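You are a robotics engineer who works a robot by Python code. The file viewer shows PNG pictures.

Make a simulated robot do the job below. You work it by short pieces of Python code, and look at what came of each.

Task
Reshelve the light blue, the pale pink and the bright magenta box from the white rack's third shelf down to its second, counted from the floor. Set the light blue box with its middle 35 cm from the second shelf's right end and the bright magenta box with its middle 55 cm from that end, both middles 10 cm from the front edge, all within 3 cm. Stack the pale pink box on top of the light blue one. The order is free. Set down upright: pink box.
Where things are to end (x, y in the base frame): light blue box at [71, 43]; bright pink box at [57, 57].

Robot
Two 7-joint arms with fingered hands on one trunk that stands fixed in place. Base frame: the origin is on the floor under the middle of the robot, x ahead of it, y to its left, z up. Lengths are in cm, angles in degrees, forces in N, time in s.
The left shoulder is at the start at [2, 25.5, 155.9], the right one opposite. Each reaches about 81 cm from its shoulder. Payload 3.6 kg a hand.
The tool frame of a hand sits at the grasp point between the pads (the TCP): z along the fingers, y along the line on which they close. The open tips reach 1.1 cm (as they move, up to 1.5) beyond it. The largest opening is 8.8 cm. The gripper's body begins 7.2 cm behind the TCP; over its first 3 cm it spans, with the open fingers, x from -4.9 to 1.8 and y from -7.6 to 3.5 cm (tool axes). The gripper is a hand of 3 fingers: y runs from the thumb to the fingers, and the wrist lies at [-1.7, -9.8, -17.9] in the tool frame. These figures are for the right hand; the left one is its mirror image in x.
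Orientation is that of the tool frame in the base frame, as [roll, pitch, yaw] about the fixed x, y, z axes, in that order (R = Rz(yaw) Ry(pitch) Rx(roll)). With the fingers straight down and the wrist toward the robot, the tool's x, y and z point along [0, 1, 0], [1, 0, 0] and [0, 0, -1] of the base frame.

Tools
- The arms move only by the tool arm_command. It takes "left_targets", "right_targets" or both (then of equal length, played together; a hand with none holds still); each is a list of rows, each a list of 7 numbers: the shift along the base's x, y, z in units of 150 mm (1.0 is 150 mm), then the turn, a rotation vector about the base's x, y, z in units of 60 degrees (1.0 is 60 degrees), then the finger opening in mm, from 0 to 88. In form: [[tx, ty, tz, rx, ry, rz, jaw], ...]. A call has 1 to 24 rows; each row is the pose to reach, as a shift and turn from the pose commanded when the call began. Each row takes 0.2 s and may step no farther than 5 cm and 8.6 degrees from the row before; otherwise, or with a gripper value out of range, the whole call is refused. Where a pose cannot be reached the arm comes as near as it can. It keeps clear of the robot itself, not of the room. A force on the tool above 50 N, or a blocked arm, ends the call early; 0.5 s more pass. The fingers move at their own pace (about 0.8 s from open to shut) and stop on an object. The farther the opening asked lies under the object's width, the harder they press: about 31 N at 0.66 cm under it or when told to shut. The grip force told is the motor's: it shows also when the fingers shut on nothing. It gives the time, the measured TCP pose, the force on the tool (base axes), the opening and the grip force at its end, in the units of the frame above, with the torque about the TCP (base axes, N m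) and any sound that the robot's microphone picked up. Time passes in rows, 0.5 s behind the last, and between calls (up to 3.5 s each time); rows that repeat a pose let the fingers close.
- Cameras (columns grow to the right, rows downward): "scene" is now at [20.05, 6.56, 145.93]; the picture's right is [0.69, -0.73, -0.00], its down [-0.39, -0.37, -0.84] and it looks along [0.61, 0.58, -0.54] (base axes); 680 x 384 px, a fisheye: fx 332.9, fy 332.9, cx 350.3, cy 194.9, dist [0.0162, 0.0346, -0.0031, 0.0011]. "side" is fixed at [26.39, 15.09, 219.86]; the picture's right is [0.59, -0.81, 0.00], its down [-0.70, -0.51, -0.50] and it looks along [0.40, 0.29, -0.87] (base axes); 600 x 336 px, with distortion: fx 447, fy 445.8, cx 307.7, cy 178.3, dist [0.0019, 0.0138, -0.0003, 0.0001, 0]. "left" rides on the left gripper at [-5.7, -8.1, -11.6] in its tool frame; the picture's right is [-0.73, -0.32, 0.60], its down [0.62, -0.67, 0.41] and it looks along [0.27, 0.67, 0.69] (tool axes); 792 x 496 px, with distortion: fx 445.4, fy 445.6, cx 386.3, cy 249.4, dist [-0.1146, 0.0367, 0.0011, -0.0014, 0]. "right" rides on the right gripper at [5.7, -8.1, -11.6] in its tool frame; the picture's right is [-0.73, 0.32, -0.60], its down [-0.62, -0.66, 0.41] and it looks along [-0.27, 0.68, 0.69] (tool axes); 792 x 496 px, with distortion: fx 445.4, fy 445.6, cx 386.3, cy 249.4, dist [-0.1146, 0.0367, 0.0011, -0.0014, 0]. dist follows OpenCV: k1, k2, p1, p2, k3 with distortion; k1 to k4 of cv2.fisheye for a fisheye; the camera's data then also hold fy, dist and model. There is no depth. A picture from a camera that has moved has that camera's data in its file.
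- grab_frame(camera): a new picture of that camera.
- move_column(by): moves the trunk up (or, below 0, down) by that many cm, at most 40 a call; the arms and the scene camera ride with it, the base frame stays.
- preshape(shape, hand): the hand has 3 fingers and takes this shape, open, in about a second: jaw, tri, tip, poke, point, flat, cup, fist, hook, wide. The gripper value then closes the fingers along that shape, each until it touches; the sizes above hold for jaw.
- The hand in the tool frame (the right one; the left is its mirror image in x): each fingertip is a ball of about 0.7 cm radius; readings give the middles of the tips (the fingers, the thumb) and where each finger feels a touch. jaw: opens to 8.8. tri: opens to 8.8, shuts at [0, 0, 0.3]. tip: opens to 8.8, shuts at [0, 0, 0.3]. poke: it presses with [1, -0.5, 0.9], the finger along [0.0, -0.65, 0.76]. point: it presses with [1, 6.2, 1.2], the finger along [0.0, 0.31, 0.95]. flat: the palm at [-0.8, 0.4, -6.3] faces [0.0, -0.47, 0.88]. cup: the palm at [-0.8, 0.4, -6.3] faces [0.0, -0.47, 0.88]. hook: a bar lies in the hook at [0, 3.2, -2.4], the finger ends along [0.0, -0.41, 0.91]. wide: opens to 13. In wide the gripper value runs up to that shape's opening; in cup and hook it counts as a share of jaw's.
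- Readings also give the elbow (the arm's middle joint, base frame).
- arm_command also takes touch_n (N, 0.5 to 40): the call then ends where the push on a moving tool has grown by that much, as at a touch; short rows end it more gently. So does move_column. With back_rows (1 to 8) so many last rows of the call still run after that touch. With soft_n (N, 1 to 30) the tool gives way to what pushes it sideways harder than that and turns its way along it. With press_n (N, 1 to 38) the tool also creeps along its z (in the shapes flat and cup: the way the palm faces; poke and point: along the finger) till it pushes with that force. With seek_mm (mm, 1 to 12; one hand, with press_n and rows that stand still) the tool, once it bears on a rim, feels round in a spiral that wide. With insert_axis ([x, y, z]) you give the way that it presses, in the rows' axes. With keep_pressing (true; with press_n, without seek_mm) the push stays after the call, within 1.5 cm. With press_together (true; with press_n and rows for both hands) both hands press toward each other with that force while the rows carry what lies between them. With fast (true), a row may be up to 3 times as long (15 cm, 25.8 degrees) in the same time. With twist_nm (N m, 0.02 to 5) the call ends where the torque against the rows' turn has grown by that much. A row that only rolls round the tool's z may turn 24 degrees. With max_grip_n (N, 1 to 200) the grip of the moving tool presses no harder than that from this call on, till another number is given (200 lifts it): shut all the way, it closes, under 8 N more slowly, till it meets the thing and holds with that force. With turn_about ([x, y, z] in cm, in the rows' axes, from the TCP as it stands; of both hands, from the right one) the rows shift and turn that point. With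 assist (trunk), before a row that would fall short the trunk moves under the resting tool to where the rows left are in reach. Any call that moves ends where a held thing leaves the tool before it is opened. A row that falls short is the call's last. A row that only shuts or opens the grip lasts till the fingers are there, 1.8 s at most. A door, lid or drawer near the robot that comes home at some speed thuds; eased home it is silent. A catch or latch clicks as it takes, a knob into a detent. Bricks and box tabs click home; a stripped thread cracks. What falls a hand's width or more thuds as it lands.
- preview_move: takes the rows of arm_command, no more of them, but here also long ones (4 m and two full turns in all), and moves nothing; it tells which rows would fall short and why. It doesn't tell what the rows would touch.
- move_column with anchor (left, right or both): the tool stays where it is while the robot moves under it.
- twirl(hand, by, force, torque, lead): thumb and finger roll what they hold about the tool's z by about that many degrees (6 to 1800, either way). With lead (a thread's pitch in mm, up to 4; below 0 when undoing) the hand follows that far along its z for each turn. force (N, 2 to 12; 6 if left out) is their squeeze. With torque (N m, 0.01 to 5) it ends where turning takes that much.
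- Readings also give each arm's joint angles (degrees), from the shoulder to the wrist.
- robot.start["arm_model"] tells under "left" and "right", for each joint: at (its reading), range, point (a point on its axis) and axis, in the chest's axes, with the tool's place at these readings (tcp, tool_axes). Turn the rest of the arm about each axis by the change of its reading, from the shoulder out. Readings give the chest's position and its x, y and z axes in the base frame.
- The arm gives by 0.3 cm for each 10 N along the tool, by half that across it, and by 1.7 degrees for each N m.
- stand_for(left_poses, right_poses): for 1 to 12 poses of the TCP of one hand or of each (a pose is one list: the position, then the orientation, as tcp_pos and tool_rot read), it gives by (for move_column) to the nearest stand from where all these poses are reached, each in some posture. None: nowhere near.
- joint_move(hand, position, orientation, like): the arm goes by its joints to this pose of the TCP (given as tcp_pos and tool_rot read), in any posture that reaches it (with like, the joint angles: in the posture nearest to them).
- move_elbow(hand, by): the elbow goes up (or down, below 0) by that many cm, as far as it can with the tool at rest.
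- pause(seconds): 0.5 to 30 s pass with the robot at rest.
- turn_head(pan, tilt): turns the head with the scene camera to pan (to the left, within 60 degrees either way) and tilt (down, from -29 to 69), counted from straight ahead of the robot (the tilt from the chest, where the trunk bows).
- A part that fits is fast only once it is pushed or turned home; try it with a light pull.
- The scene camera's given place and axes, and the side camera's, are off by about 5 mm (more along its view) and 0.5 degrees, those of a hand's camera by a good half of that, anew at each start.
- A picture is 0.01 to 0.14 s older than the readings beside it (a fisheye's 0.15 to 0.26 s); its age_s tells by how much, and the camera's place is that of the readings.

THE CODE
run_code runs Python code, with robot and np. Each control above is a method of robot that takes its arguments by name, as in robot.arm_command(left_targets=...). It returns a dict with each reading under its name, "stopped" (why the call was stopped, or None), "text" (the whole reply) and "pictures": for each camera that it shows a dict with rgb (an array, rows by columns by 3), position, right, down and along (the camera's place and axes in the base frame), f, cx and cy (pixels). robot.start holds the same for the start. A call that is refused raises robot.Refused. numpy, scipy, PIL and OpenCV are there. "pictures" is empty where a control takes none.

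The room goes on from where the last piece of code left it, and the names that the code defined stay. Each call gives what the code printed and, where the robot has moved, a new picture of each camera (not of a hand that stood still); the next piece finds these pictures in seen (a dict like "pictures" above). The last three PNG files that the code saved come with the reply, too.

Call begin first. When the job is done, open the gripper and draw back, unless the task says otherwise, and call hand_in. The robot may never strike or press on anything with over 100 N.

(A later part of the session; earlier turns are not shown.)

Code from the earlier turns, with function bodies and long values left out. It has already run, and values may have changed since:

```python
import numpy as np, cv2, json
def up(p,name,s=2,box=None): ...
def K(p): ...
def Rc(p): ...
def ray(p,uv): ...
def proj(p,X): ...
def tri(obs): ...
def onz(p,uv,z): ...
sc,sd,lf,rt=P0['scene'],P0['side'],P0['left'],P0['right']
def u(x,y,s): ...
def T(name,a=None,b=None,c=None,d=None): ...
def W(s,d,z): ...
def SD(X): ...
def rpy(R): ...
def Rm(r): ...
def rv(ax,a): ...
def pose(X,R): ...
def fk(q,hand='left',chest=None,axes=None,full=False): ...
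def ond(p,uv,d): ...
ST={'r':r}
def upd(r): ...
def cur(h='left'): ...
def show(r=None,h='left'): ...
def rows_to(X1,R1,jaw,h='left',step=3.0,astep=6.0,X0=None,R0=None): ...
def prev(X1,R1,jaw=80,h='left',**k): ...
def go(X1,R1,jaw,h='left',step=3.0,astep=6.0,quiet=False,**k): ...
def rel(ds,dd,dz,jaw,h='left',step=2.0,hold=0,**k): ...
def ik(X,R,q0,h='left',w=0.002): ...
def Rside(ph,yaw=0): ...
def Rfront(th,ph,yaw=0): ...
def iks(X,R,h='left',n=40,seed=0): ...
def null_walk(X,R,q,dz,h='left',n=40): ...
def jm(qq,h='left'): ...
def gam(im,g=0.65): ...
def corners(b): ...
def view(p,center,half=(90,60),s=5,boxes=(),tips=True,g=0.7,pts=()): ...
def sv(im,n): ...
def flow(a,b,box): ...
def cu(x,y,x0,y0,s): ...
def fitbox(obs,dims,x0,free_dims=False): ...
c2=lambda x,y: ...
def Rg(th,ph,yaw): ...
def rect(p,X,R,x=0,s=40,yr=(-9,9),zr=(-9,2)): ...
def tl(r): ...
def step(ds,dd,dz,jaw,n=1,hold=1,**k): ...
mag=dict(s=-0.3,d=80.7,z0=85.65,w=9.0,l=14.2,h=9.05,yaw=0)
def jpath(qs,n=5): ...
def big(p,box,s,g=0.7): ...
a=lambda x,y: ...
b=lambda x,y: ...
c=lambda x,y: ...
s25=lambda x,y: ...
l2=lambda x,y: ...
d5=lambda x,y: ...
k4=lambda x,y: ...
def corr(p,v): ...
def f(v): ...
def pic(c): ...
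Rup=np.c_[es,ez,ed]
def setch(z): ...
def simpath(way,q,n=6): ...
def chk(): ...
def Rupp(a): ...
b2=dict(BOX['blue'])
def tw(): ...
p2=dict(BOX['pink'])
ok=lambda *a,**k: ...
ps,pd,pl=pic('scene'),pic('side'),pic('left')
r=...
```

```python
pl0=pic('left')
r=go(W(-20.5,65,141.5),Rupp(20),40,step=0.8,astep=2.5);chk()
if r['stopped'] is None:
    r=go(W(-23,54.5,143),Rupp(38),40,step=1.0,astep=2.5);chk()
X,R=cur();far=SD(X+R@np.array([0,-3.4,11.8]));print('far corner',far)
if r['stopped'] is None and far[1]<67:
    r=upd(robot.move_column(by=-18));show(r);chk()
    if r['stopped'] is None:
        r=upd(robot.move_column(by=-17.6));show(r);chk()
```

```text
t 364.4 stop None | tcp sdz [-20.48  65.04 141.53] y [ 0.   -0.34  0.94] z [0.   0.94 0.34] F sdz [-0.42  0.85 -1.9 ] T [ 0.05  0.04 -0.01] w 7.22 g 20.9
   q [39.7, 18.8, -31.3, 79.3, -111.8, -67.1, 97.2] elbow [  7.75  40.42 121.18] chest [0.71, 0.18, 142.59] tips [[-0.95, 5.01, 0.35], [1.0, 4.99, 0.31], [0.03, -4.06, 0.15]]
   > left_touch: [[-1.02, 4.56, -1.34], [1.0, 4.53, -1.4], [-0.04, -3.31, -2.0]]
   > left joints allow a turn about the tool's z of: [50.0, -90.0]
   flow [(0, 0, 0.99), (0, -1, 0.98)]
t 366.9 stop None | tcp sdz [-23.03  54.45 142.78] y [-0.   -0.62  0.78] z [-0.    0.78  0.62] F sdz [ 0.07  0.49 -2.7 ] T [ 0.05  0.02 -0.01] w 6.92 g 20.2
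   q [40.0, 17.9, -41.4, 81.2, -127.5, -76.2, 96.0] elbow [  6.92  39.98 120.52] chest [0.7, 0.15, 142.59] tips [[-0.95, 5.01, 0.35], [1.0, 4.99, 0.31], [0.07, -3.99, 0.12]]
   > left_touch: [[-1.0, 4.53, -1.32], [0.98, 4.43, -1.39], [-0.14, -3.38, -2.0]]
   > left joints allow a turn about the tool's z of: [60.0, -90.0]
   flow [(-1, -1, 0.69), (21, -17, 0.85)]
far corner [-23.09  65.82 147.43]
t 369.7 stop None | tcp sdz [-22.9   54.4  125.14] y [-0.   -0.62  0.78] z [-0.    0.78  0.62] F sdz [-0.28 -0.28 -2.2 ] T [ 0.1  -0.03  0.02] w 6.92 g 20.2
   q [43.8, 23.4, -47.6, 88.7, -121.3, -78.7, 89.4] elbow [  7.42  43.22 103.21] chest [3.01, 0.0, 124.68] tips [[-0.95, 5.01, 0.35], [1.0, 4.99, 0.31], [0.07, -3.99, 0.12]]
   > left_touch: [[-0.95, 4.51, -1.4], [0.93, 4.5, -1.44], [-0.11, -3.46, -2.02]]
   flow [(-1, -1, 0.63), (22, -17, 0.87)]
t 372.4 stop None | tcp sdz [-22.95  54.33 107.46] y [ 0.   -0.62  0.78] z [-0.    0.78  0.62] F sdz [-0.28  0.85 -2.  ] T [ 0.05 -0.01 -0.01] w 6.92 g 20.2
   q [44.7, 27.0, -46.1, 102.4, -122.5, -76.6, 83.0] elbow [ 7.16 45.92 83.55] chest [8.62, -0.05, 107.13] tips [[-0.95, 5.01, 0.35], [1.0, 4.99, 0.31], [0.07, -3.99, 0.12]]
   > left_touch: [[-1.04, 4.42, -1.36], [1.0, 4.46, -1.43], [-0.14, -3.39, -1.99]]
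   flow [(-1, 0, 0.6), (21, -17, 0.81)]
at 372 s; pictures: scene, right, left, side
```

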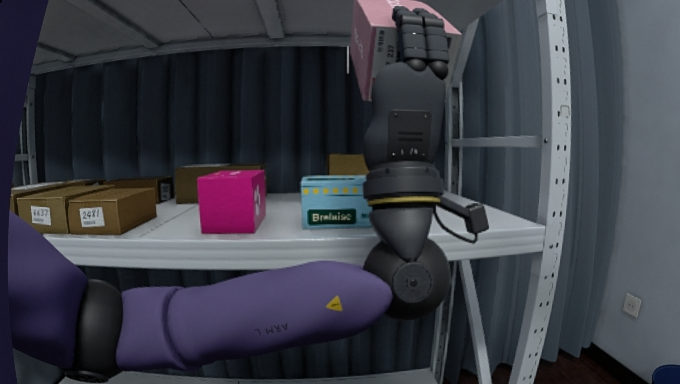

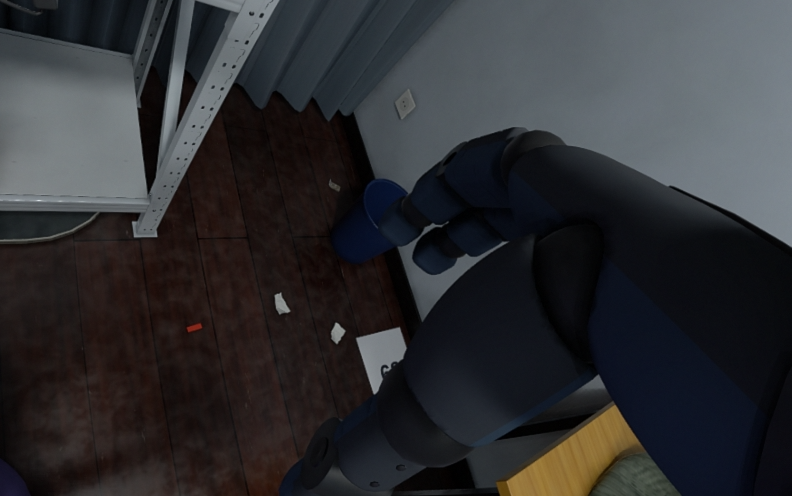

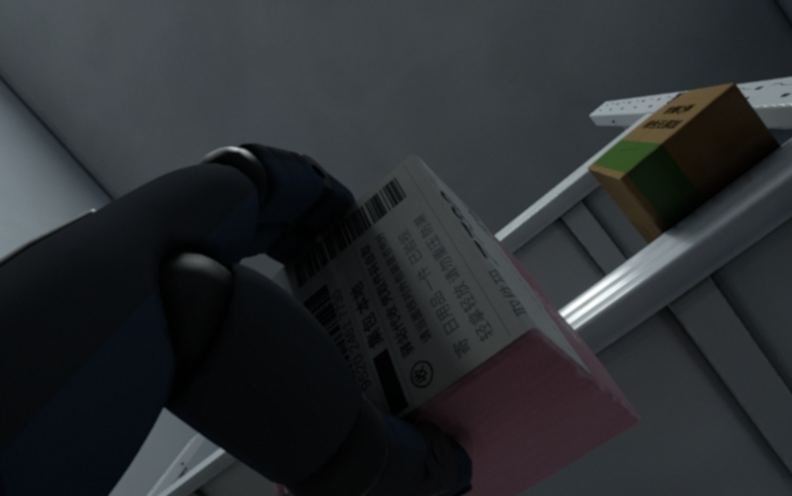

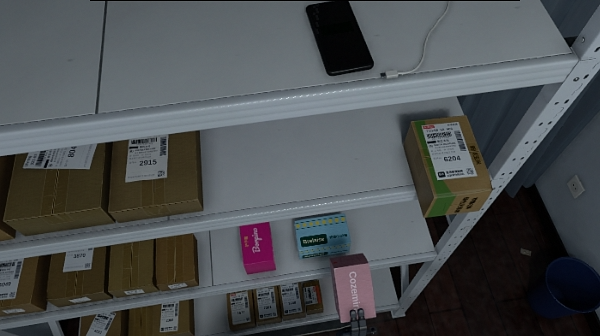

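```python
pl0=pic('left');MB=[(400,190,480,300),(440,250,520,350)]
r=go(W(-19.8,64,102),Rupp(25),40,step=1.0,astep=2.5);chk()
if r['stopped'] is None: r=go(W(-19.8,70,100),Rupp(12),40,step=0.8,astep=2.0);chk()
if r['stopped'] is None: r=go(W(-19.8,73.8,98.5),Rupp(0),40,step=0.5,astep=1.5);chk()
ps,pd=pic('scene'),pic('side')
X,R=cur();p2.update(s=SD(X)[0],d=SD(X)[1]-2.0+6.85,z0=X[2]-3.4)
sv(view(ps,W(-20,73,95),(100,65),7,[b2,p2]),'a.png')
sv(view(pd,W(-20,76,95),(60,40),10,[b2,p2]),'b.png')
```

```text
t 375.3 stop None | tcp sdz [-19.78  63.94 101.97] y [-0.   -0.42  0.91] z [-0.    0.91  0.42] F sdz [ 0.   -0.42 -2.2 ] T [0.12 0.05 0.  ] w 6.92 g 19.7
   q [40.4, 30.7, -39.6, 96.2, -110.3, -78.4, 92.3] elbow [10.25 45.88 83.36] chest [8.66, -0.03, 107.11] tips [[-0.95, 5.01, 0.35], [1.0, 4.99, 0.31], [0.07, -3.99, 0.12]]
   > left_touch: [[-0.96, 4.47, -1.4], [1.03, 4.47, -1.43], [-0.11, -3.43, -1.99]]
   > left joints allow a turn about the tool's z of: [230.0, -100.0]
   flow [(-17, 15, 0.72), (-22, 16, 0.71)]
t 377.5 stop None | tcp sdz [-19.76  70.17  99.86] y [ 0.   -0.21  0.98] z [0.   0.98 0.21] F sdz [-0.28  0.85 -1.4 ] T [ 0.06 -0.02  0.01] w 7.38 g 19.8
   q [41.3, 29.5, -34.8, 92.6, -98.4, -73.3, 92.9] elbow [ 9.64 46.22 83.45] chest [8.67, -0.02, 107.11] tips [[-0.95, 5.01, 0.35], [1.0, 4.99, 0.31], [-0.04, -3.96, 0.32]]
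   > left_touch: [[-1.05, 4.52, -1.39], [0.98, 4.53, -1.38], [-0.16, -3.37, -2.03]]
   > left joints allow a turn about the tool's z of: [190.0, -110.0]
   flow [(-18, 16, 0.74), (-22, 16, 0.69)]
t 379.7 stop None | tcp sdz [-19.95  73.81  98.39] y [-0.01 -0.01  1.  ] z [-0.    1.    0.01] F sdz [ 0.57  0.   -2.3 ] T [0.11 0.01 0.02] w 7.43 g 20.5
   q [42.0, 28.0, -30.1, 92.8, -86.2, -67.9, 87.1] elbow [ 9.08 46.02 83.66] chest [8.61, 0.0, 107.05] tips [[-0.95, 5.01, 0.35], [1.0, 4.99, 0.31], [-0.04, -3.96, 0.32]]
   > left_touch: [[-1.05, 4.45, -1.46], [0.95, 4.47, -1.44], [-0.04, -3.37, -2.02]]
   > left joints allow a turn about the tool's z of: [280.0, -130.0]
   flow [(-18, 17, 0.74), (-23, 17, 0.68)]
crop 253 106 7
crop 265 201 10
at 380 s; pictures: scene, left, side, a.png, b.png
```

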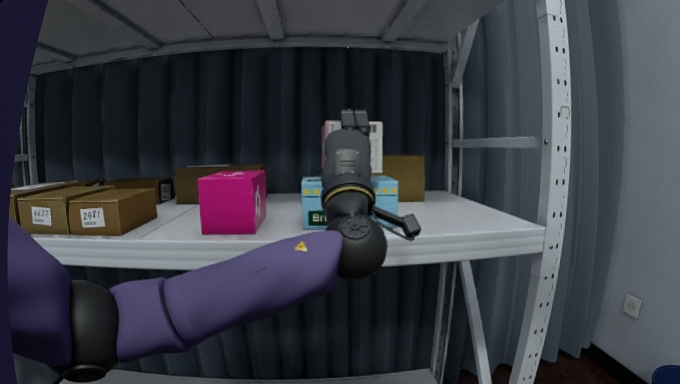

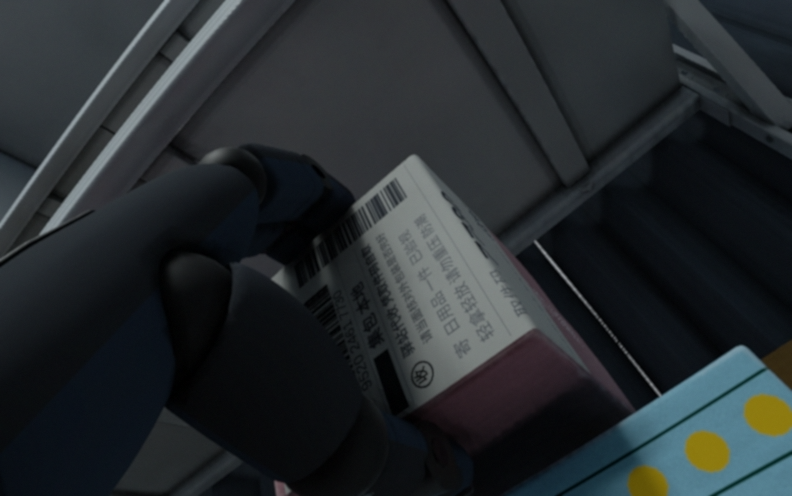

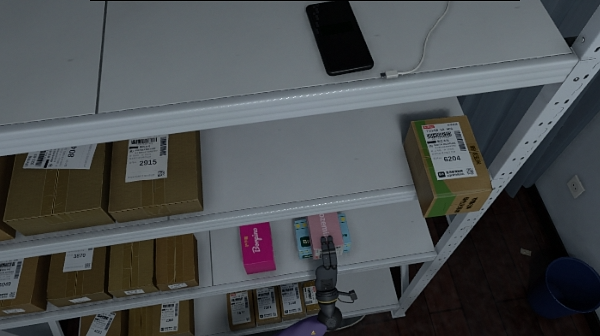

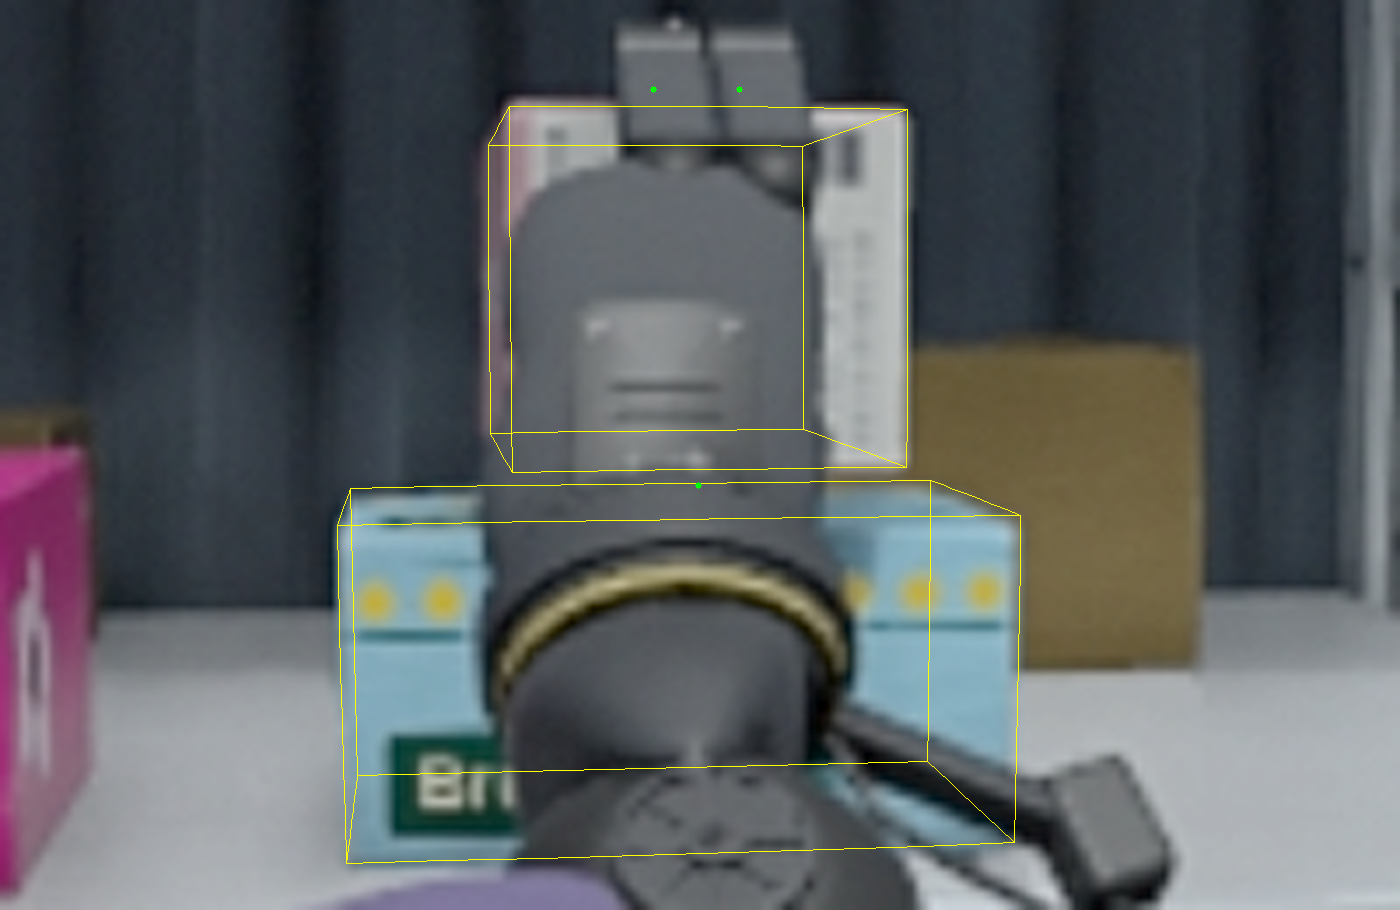

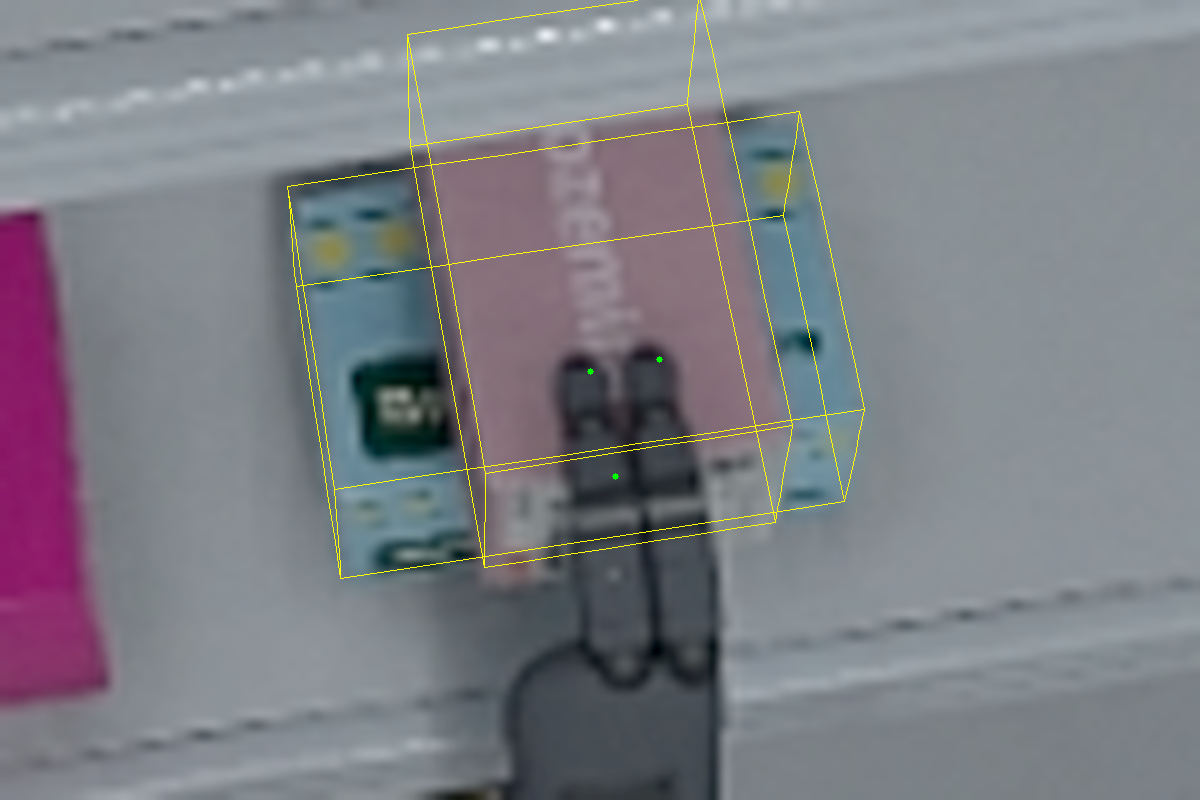

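```python
r=step(0.1,0,-1.0,40,4,3,touch_n=3)
for i in range(7):
    F=r.get('left_mean force',r['left_contact_force'])[2]
    if F>-0.3: break
    r=step(0,0,-0.2,40,1,3);print(SD(r['left_tcp_pos']),SD(r['left_ft_torque']))
if F>-0.3:
    step(0,0,0,40,1,3,max_grip_n=6)
    pl0=pic('left')
    step(0,0,0,98,1,3);chk()
    r=step(0,0,0,106,1,2,max_grip_n=20);chk()
    if r.get('left_touch') is None: rel(0,-5.5,0,106,step=0.8)
```

```text
touch [[-0.98, 4.55, -1.43], [1.05, 4.51, -1.31], [-0.12, -3.38, -2.04]] tips [[-0.95, 5.01, 0.35], [1.0, 4.99, 0.31], [-0.04, -3.96, 0.32]] w 7.43 g 19.8 F [ 0.13  0.07 -2.61] z 97.59 None
   touch [[-1.0, 4.43, -1.45], [0.97, 4.46, -1.34], [-0.15, -3.44, -1.98]] tips [[-0.95, 5.01, 0.35], [1.0, 4.99, 0.31], [-0.04, -3.96, 0.32]] w 7.43 g 20.1 F [ 0.13  0.13 -1.97] z 97.29 None
[-19.78  73.78  97.29] [ 0.11 -0.02  0.01]
   touch [[-0.96, 4.5, -1.37], [0.97, 4.45, -1.44], [-0.14, -3.37, -1.93]] tips [[-0.95, 5.01, 0.35], [1.0, 4.99, 0.31], [-0.04, -3.96, 0.32]] w 7.43 g 20.2 F [ 0.1  -0.08 -2.  ] z 97.15 None
[-19.63  73.79  97.15] [ 0.08 -0.03 -0.03]
   touch [[-1.0, 4.55, -1.34], [1.0, 4.52, -1.41], [-0.06, -3.37, -2.03]] tips [[-0.95, 5.01, 0.35], [1.0, 4.99, 0.31], [-0.04, -3.96, 0.32]] w 7.43 g 20.3 F [ 0.16 -0.31 -0.98] z 96.84 None
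[-20.    73.85  96.84] [-0.04 -0.04  0.03]
   touch [[-0.96, 4.55, -1.37], [1.03, 4.63, -1.42], [-0.07, -3.36, -1.99]] tips [[-0.97, 5.1, 0.37], [1.0, 5.09, 0.32], [-0.1, -3.91, 0.34]] w 7.43 g 20.3 F [-0.33 -0.17  1.69] z 96.82 None
[-19.83  73.79  96.82] [-0.01 -0.05  0.03]
   touch [[-1.0, 4.62, -1.54], [0.97, 4.63, -1.45], [-0.19, -3.28, -2.21]] tips [[-1.0, 5.18, 0.33], [1.04, 5.18, 0.28], [-0.11, -4.11, 0.28]] w 7.91 g 6.6 F [ 0.02 -0.08  2.6 ] z 96.8 None
   touch None tips [[-1.02, 5.69, -0.04], [1.02, 5.72, -0.01], [0.06, -5.77, -0.09]] w 9.72 g 0.0 F [-0.11 -0.12 -0.18] z 96.86 None
   flow [(3, 2, 1.0), (3, 2, 1.0)]
   touch None tips [[-0.94, 6.16, -0.25], [1.02, 6.05, -0.2], [-0.05, -5.96, -0.29]] w 10.53 g 0.0 F [ 0.06 -0.09 -0.02] z 96.85 None
   flow [(3, 2, 1.0), (3, 2, 1.0)]
t 391.5 stop None | tcp sdz [-19.9   68.32  96.63] y [-0.01 -0.01  1.  ] z [-0.    1.    0.01] F sdz [-0.14  0.57  0.4 ] T [ 0.01 -0.03 -0.03] w 10.53 g 0.1
   q [36.0, 25.9, -32.2, 100.0, -90.2, -72.3, 83.4] elbow [ 9.77 43.75 81.45] chest [8.53, 0.09, 107.15] tips [[-0.94, 6.16, -0.25], [1.02, 6.05, -0.2], [-0.05, -5.96, -0.29]]
   > left joints allow a turn about the tool's z of: [260.0, -130.0]
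at 392 s; pictures: scene, left, side
```

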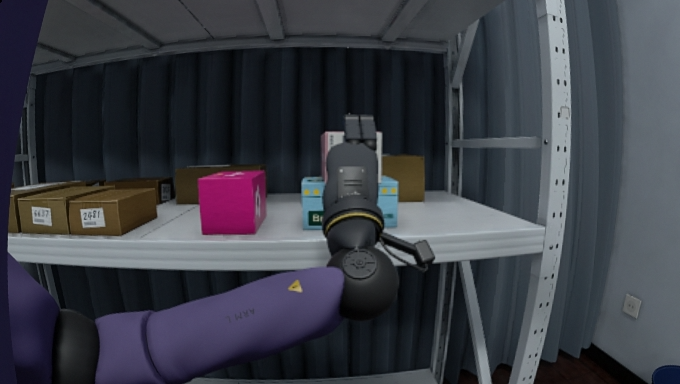

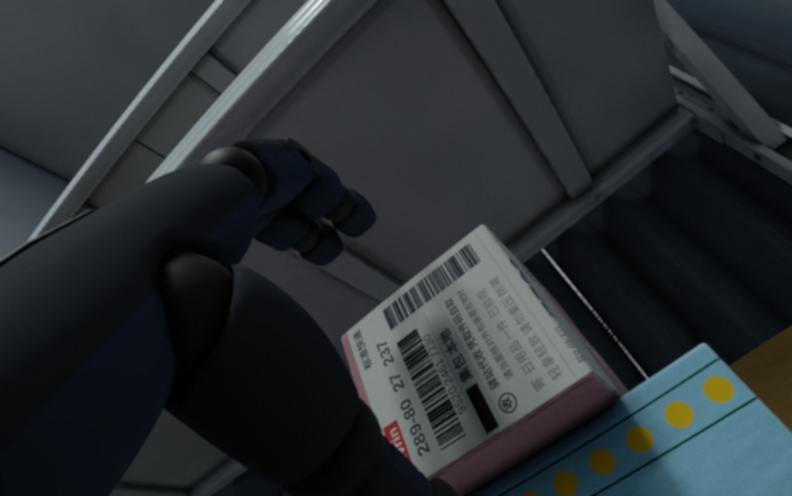

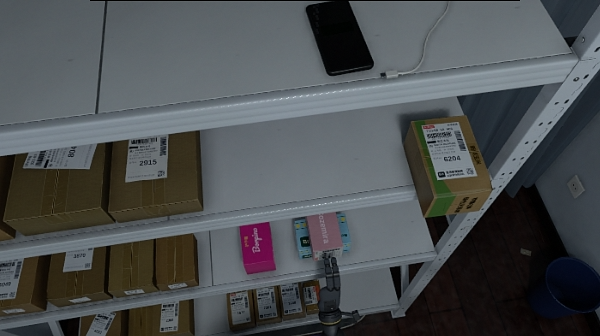

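```python
step(0,0,0,14,1,2)
go(W(-19.8,68.3,95.6),Rupp(-15),14,step=1,astep=3)
r=go(W(-19.8,72.05,95.6),Rupp(-15),14,step=0.35,touch_n=6);tw()
rel(0,-4,0,14,step=1)
go(W(-25,57,86),Rupp(-5),88,step=2)
upd(robot.turn_head(pan=42,tilt=3));upd(robot.pause(seconds=1))
ps,pd,pl=pic('scene'),pic('side'),pic('left')
p2.update(s=-19.8,d=80.4,z0=93.45);b2.update(z0=85.45);mag.update(s=0.1,d=80.3,z0=85.5)
sv(view(ps,W(-12,76,93),(120,65),6,[b2,p2,mag],tips=False),'a.png')
sv(view(pd,W(-12,77,93),(70,40),10,[b2,p2,mag],tips=False),'b.png')
```

```text
touch None tips [[-0.99, 1.4, 0.36], [0.98, 1.46, 0.29], [0.08, -1.58, 0.16]] w 1.4 g 0.0 F [0.14 0.   0.12] z 96.61 None
t 395.6 stop None | tcp sdz [-19.83  68.29  95.78] y [-0.    0.26  0.97] z [-0.    0.97 -0.26] F sdz [ 0.21  0.78 -0.5 ] T [-0.01  0.02  0.02] w 1.4 g 0.0
   q [34.8, 21.6, -27.0, 108.0, -73.9, -72.0, 68.2] elbow [ 8.75 42.13 80.76] chest [8.53, 0.08, 107.15] tips [[-0.99, 1.4, 0.36], [0.98, 1.46, 0.29], [0.08, -1.58, 0.16]]
   > left joints allow a turn about the tool's z of: [290.0, -150.0]
t 398.7 stop None | tcp sdz [-19.81  72.12  95.48] y [-0.    0.26  0.97] z [-0.    0.97 -0.26] F sdz [ 0.49 -0.64 -0.7 ] T [0.   0.03 0.02] w 1.4 g 0.1
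   q [37.6, 23.0, -24.8, 101.9, -72.1, -68.2, 72.0] elbow [ 8.22 43.67 81.82] chest [8.54, 0.08, 107.15] tips [[-0.99, 1.4, 0.36], [0.98, 1.46, 0.29], [0.08, -1.58, 0.16]]
   > left_touch: [[-1.01, 1.51, 1.19], [0.86, 1.41, 1.27], -]
   > left joints allow a turn about the tool's z of: [300.0, -140.0]
   touch at [array([-20.82,  73.66,  96.63]), array([-18.95,  73.71,  96.51])]
t 399.9 stop None | tcp sdz [-19.83  68.    95.58] y [-0.    0.26  0.97] z [ 0.    0.97 -0.26] F sdz [ 0.78  0.07 -0.1 ] T [-0.01  0.01 -0.02] w 1.4 g 0.0
   q [34.6, 21.7, -27.3, 108.4, -74.1, -72.3, 68.1] elbow [ 8.66 42.05 80.37] chest [8.54, 0.08, 107.1] tips [[-0.99, 1.4, 0.36], [0.98, 1.46, 0.29], [0.08, -1.58, 0.16]]
   > left joints allow a turn about the tool's z of: [290.0, -150.0]
t 402.1 stop None | tcp sdz [-24.86  57.04  85.92] y [0.   0.09 1.  ] z [-0.    1.   -0.09] F sdz [-0.49 -0.92  0.4 ] T [-0.01 -0.02  0.03] w 8.75 g 0.1
   q [29.8, 11.6, -43.8, 90.6, -101.6, -85.5, 86.6] elbow [ 6.06 36.55 77.9 ] chest [8.52, 0.06, 107.15] tips [[-1.03, 5.09, 0.3], [0.98, 5.06, 0.18], [0.02, -5.17, 0.14]]
   > left joints allow a turn about the tool's z of: [170.0, -100.0]
crop 210 152 6
crop 228 205 10
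at 404 s; pictures: scene, left, side, a.png, b.png
```

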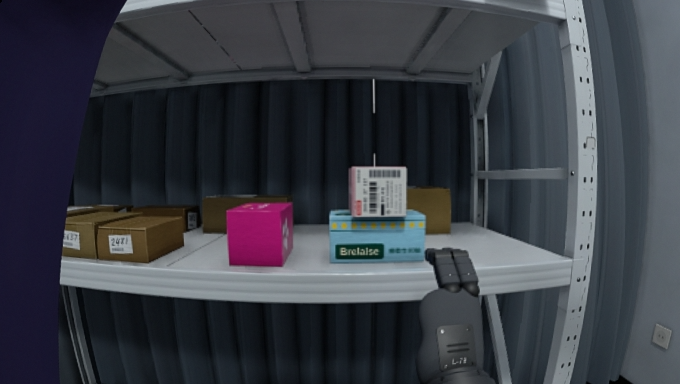

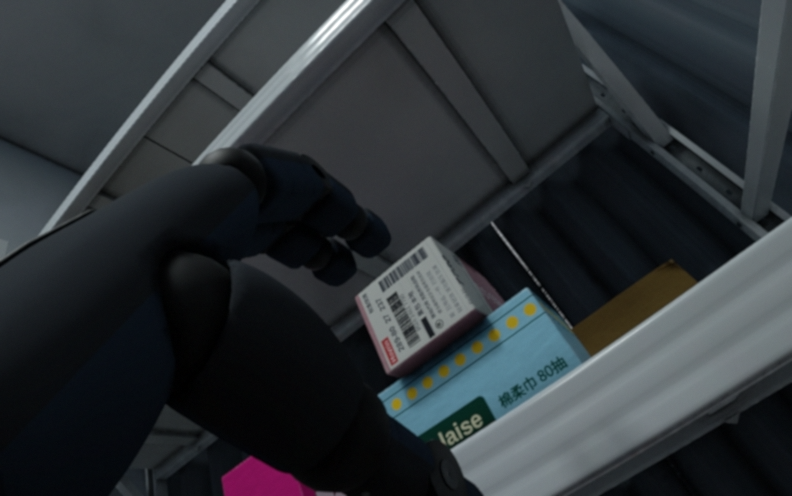

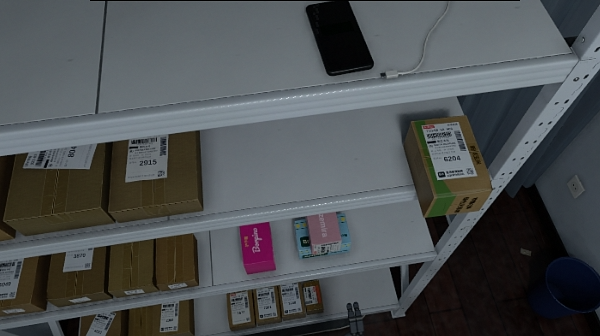

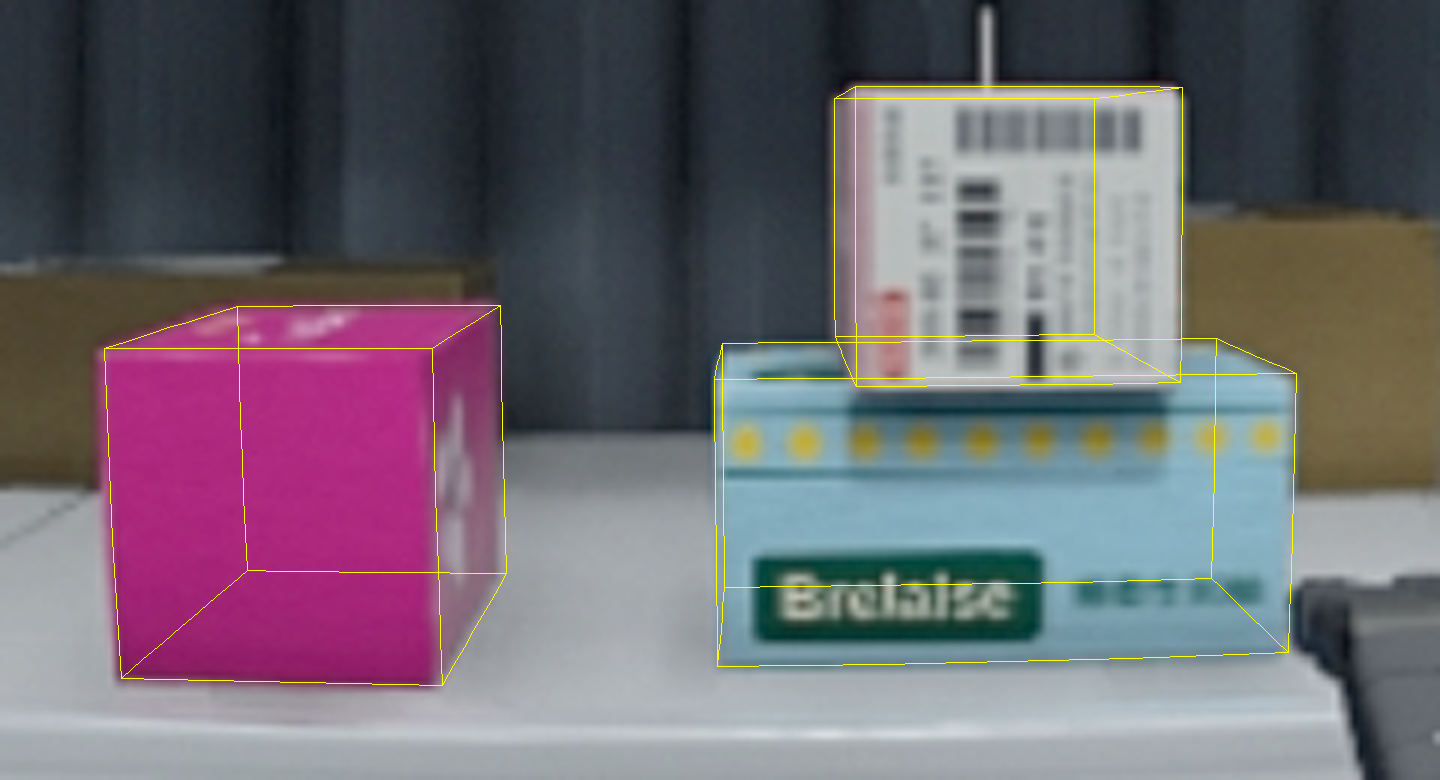

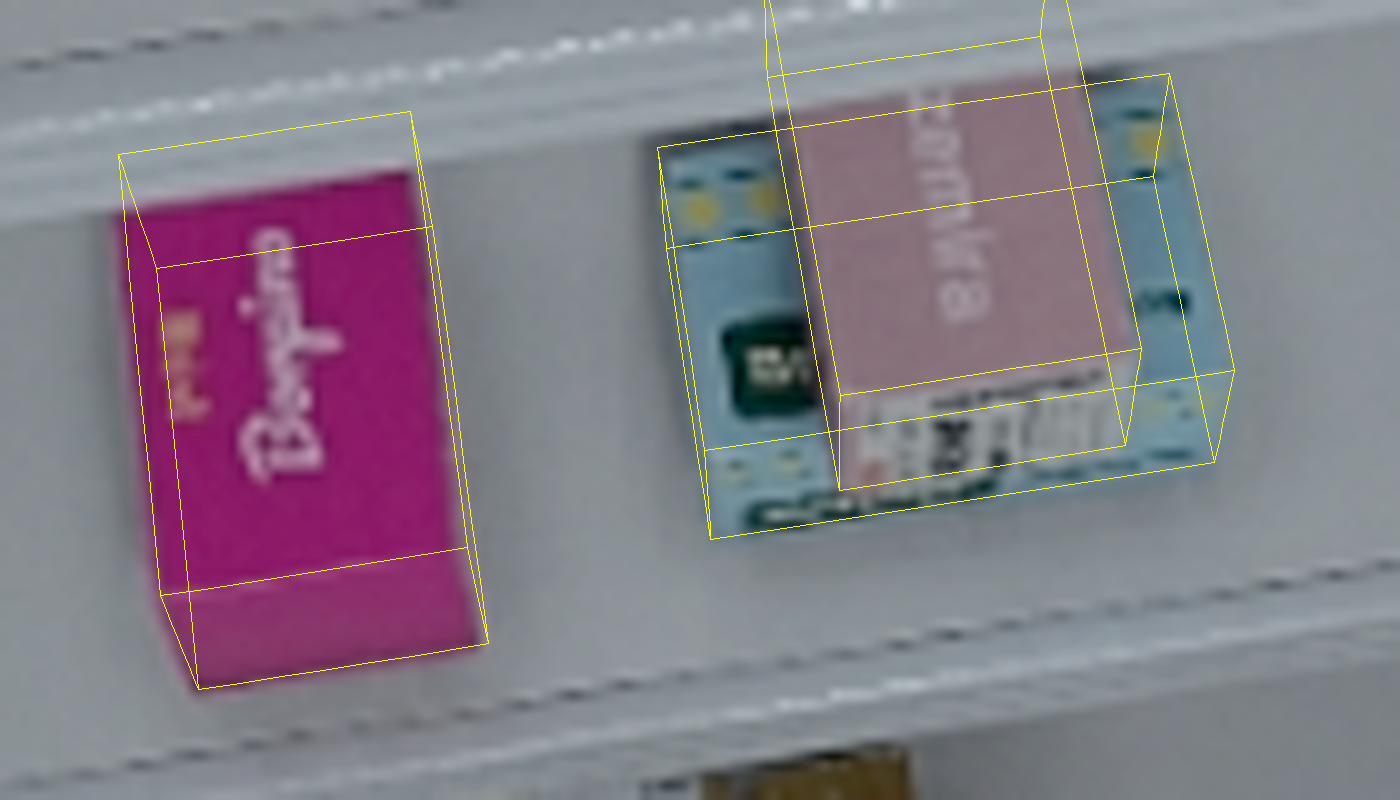

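```python
if ok(W(-25,50,84),Rupp(-5),88,step=2): go(W(-25,50,84),Rupp(-5),88,step=2)
upd(robot.pause(seconds=3))
pd=pic('side')
for n,bb in (('blue',b2),('pink',p2),('magenta',mag)): print(n,W(bb['s'],bb['d'],0)[:2],'from right end',round(bb['s']+55.0,1),'from front',round(bb['d']-70.0,1))
print([flow(sd,pd,b) for b in ((420,122,485,210),(112,142,200,215),(10,150,100,225),(305,5,375,75),(228,285,322,328),(155,240,198,290))])
sv(np.vstack([big(sd,(0,0,600,336),2),big(pd,(0,0,600,336),2)]),'a.png')
```

```text
4 every row is in reach
left fingertips at the last pose, as now bent (base frame): [[54.4, 17.5, 89.1], [52.9, 18.9, 89.1], [52.9, 17.4, 78.8]]
t 406.1 stop None | tcp sdz [-25.2   50.11  83.97] y [0.   0.09 1.  ] z [-0.    1.   -0.09] F sdz [ 0.85  0.   -0.1 ] T [-0.01  0.    0.  ] w 8.75 g 0.0
   q [25.2, 6.8, -49.0, 90.6, -108.1, -91.1, 84.8] elbow [ 5.6  32.65 76.5 ] chest [8.51, 0.04, 107.15] tips [[-1.03, 5.09, 0.3], [0.98, 5.06, 0.18], [0.02, -5.17, 0.14]]
   > left joints allow a turn about the tool's z of: [190.0, -60.0]
blue [70.85 42.85] from right end 35.2 from front 10.4
pink [70.85 42.85] from right end 35.2 from front 10.4
magenta [56.71 56.85] from right end 55.1 from front 10.3
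[(0, 0, 1.0), (-1, 14, 0.65), (10, 28, 0.45), (0, 0, 1.0), (0, 0, 0.98), (0, 0, 0.83)]
at 409 s; pictures: scene, left, side, a.png
```

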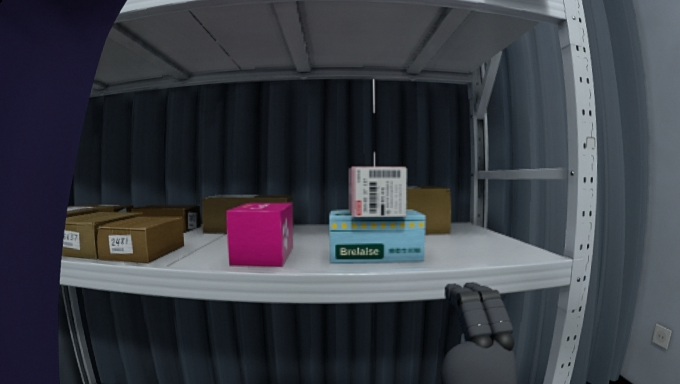

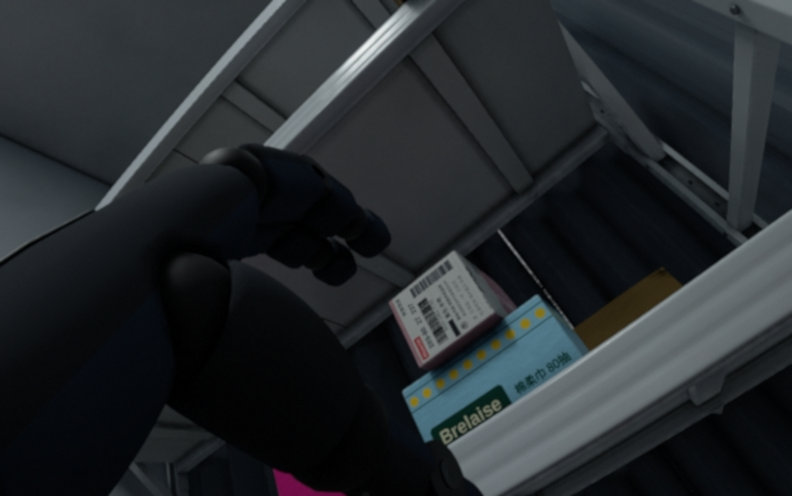

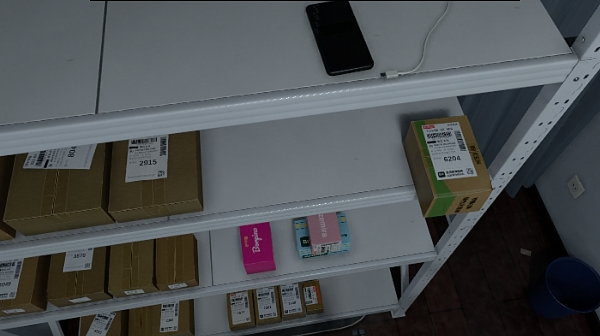

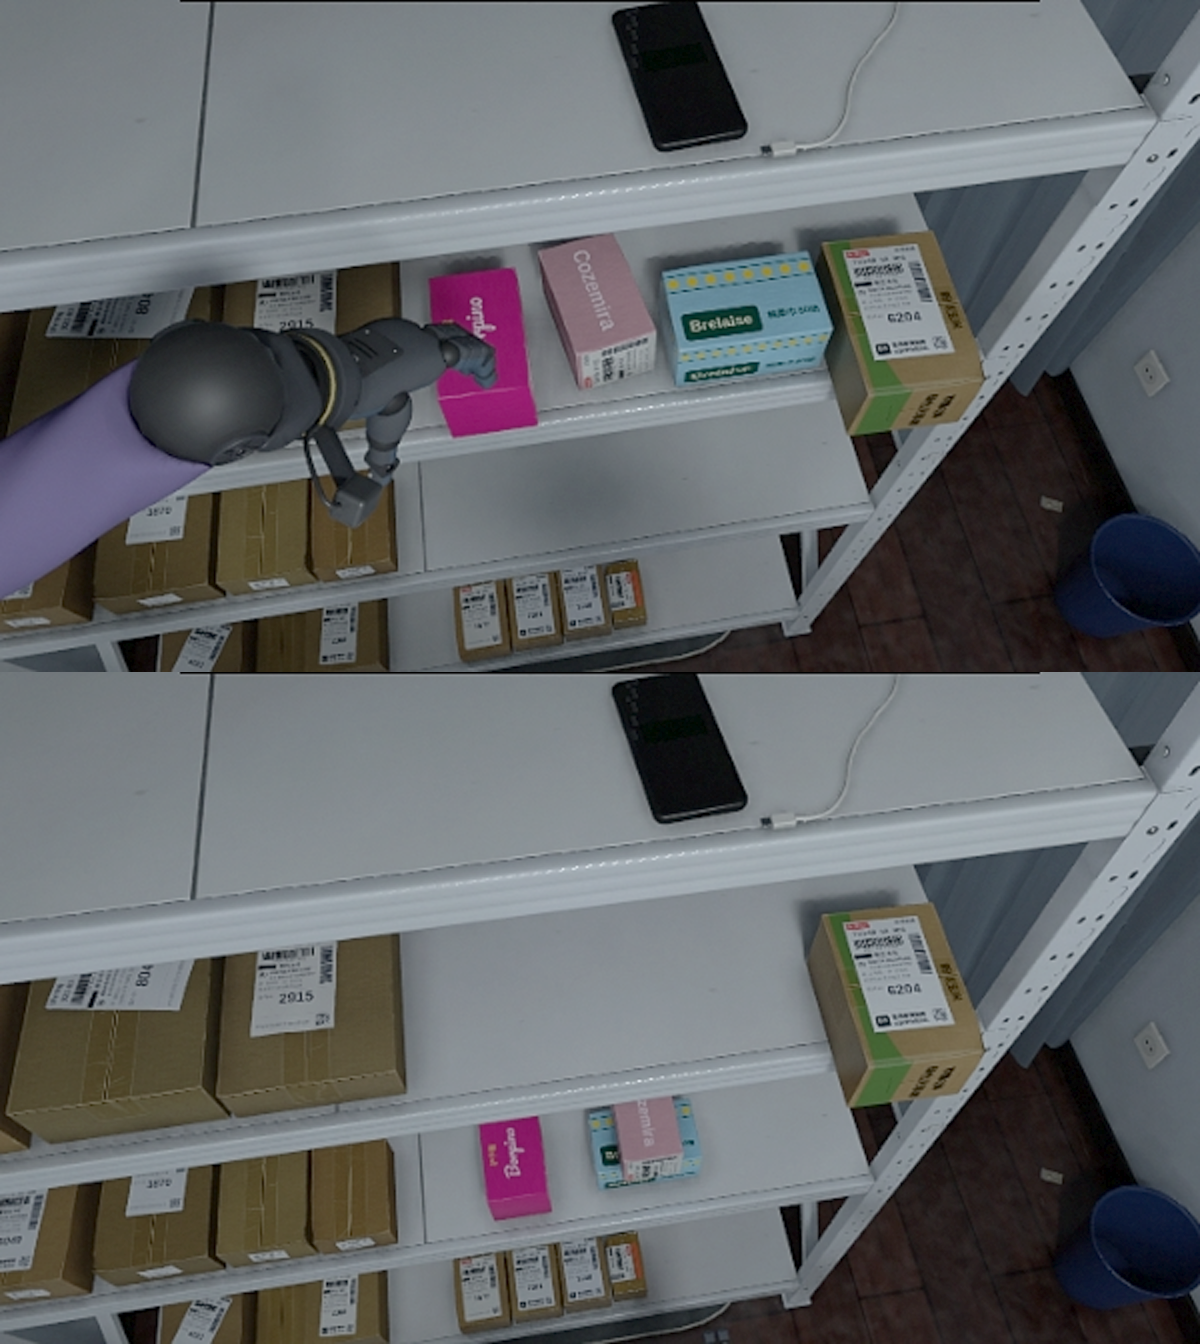

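Request:
hand_in()

```text
Handed in.
```

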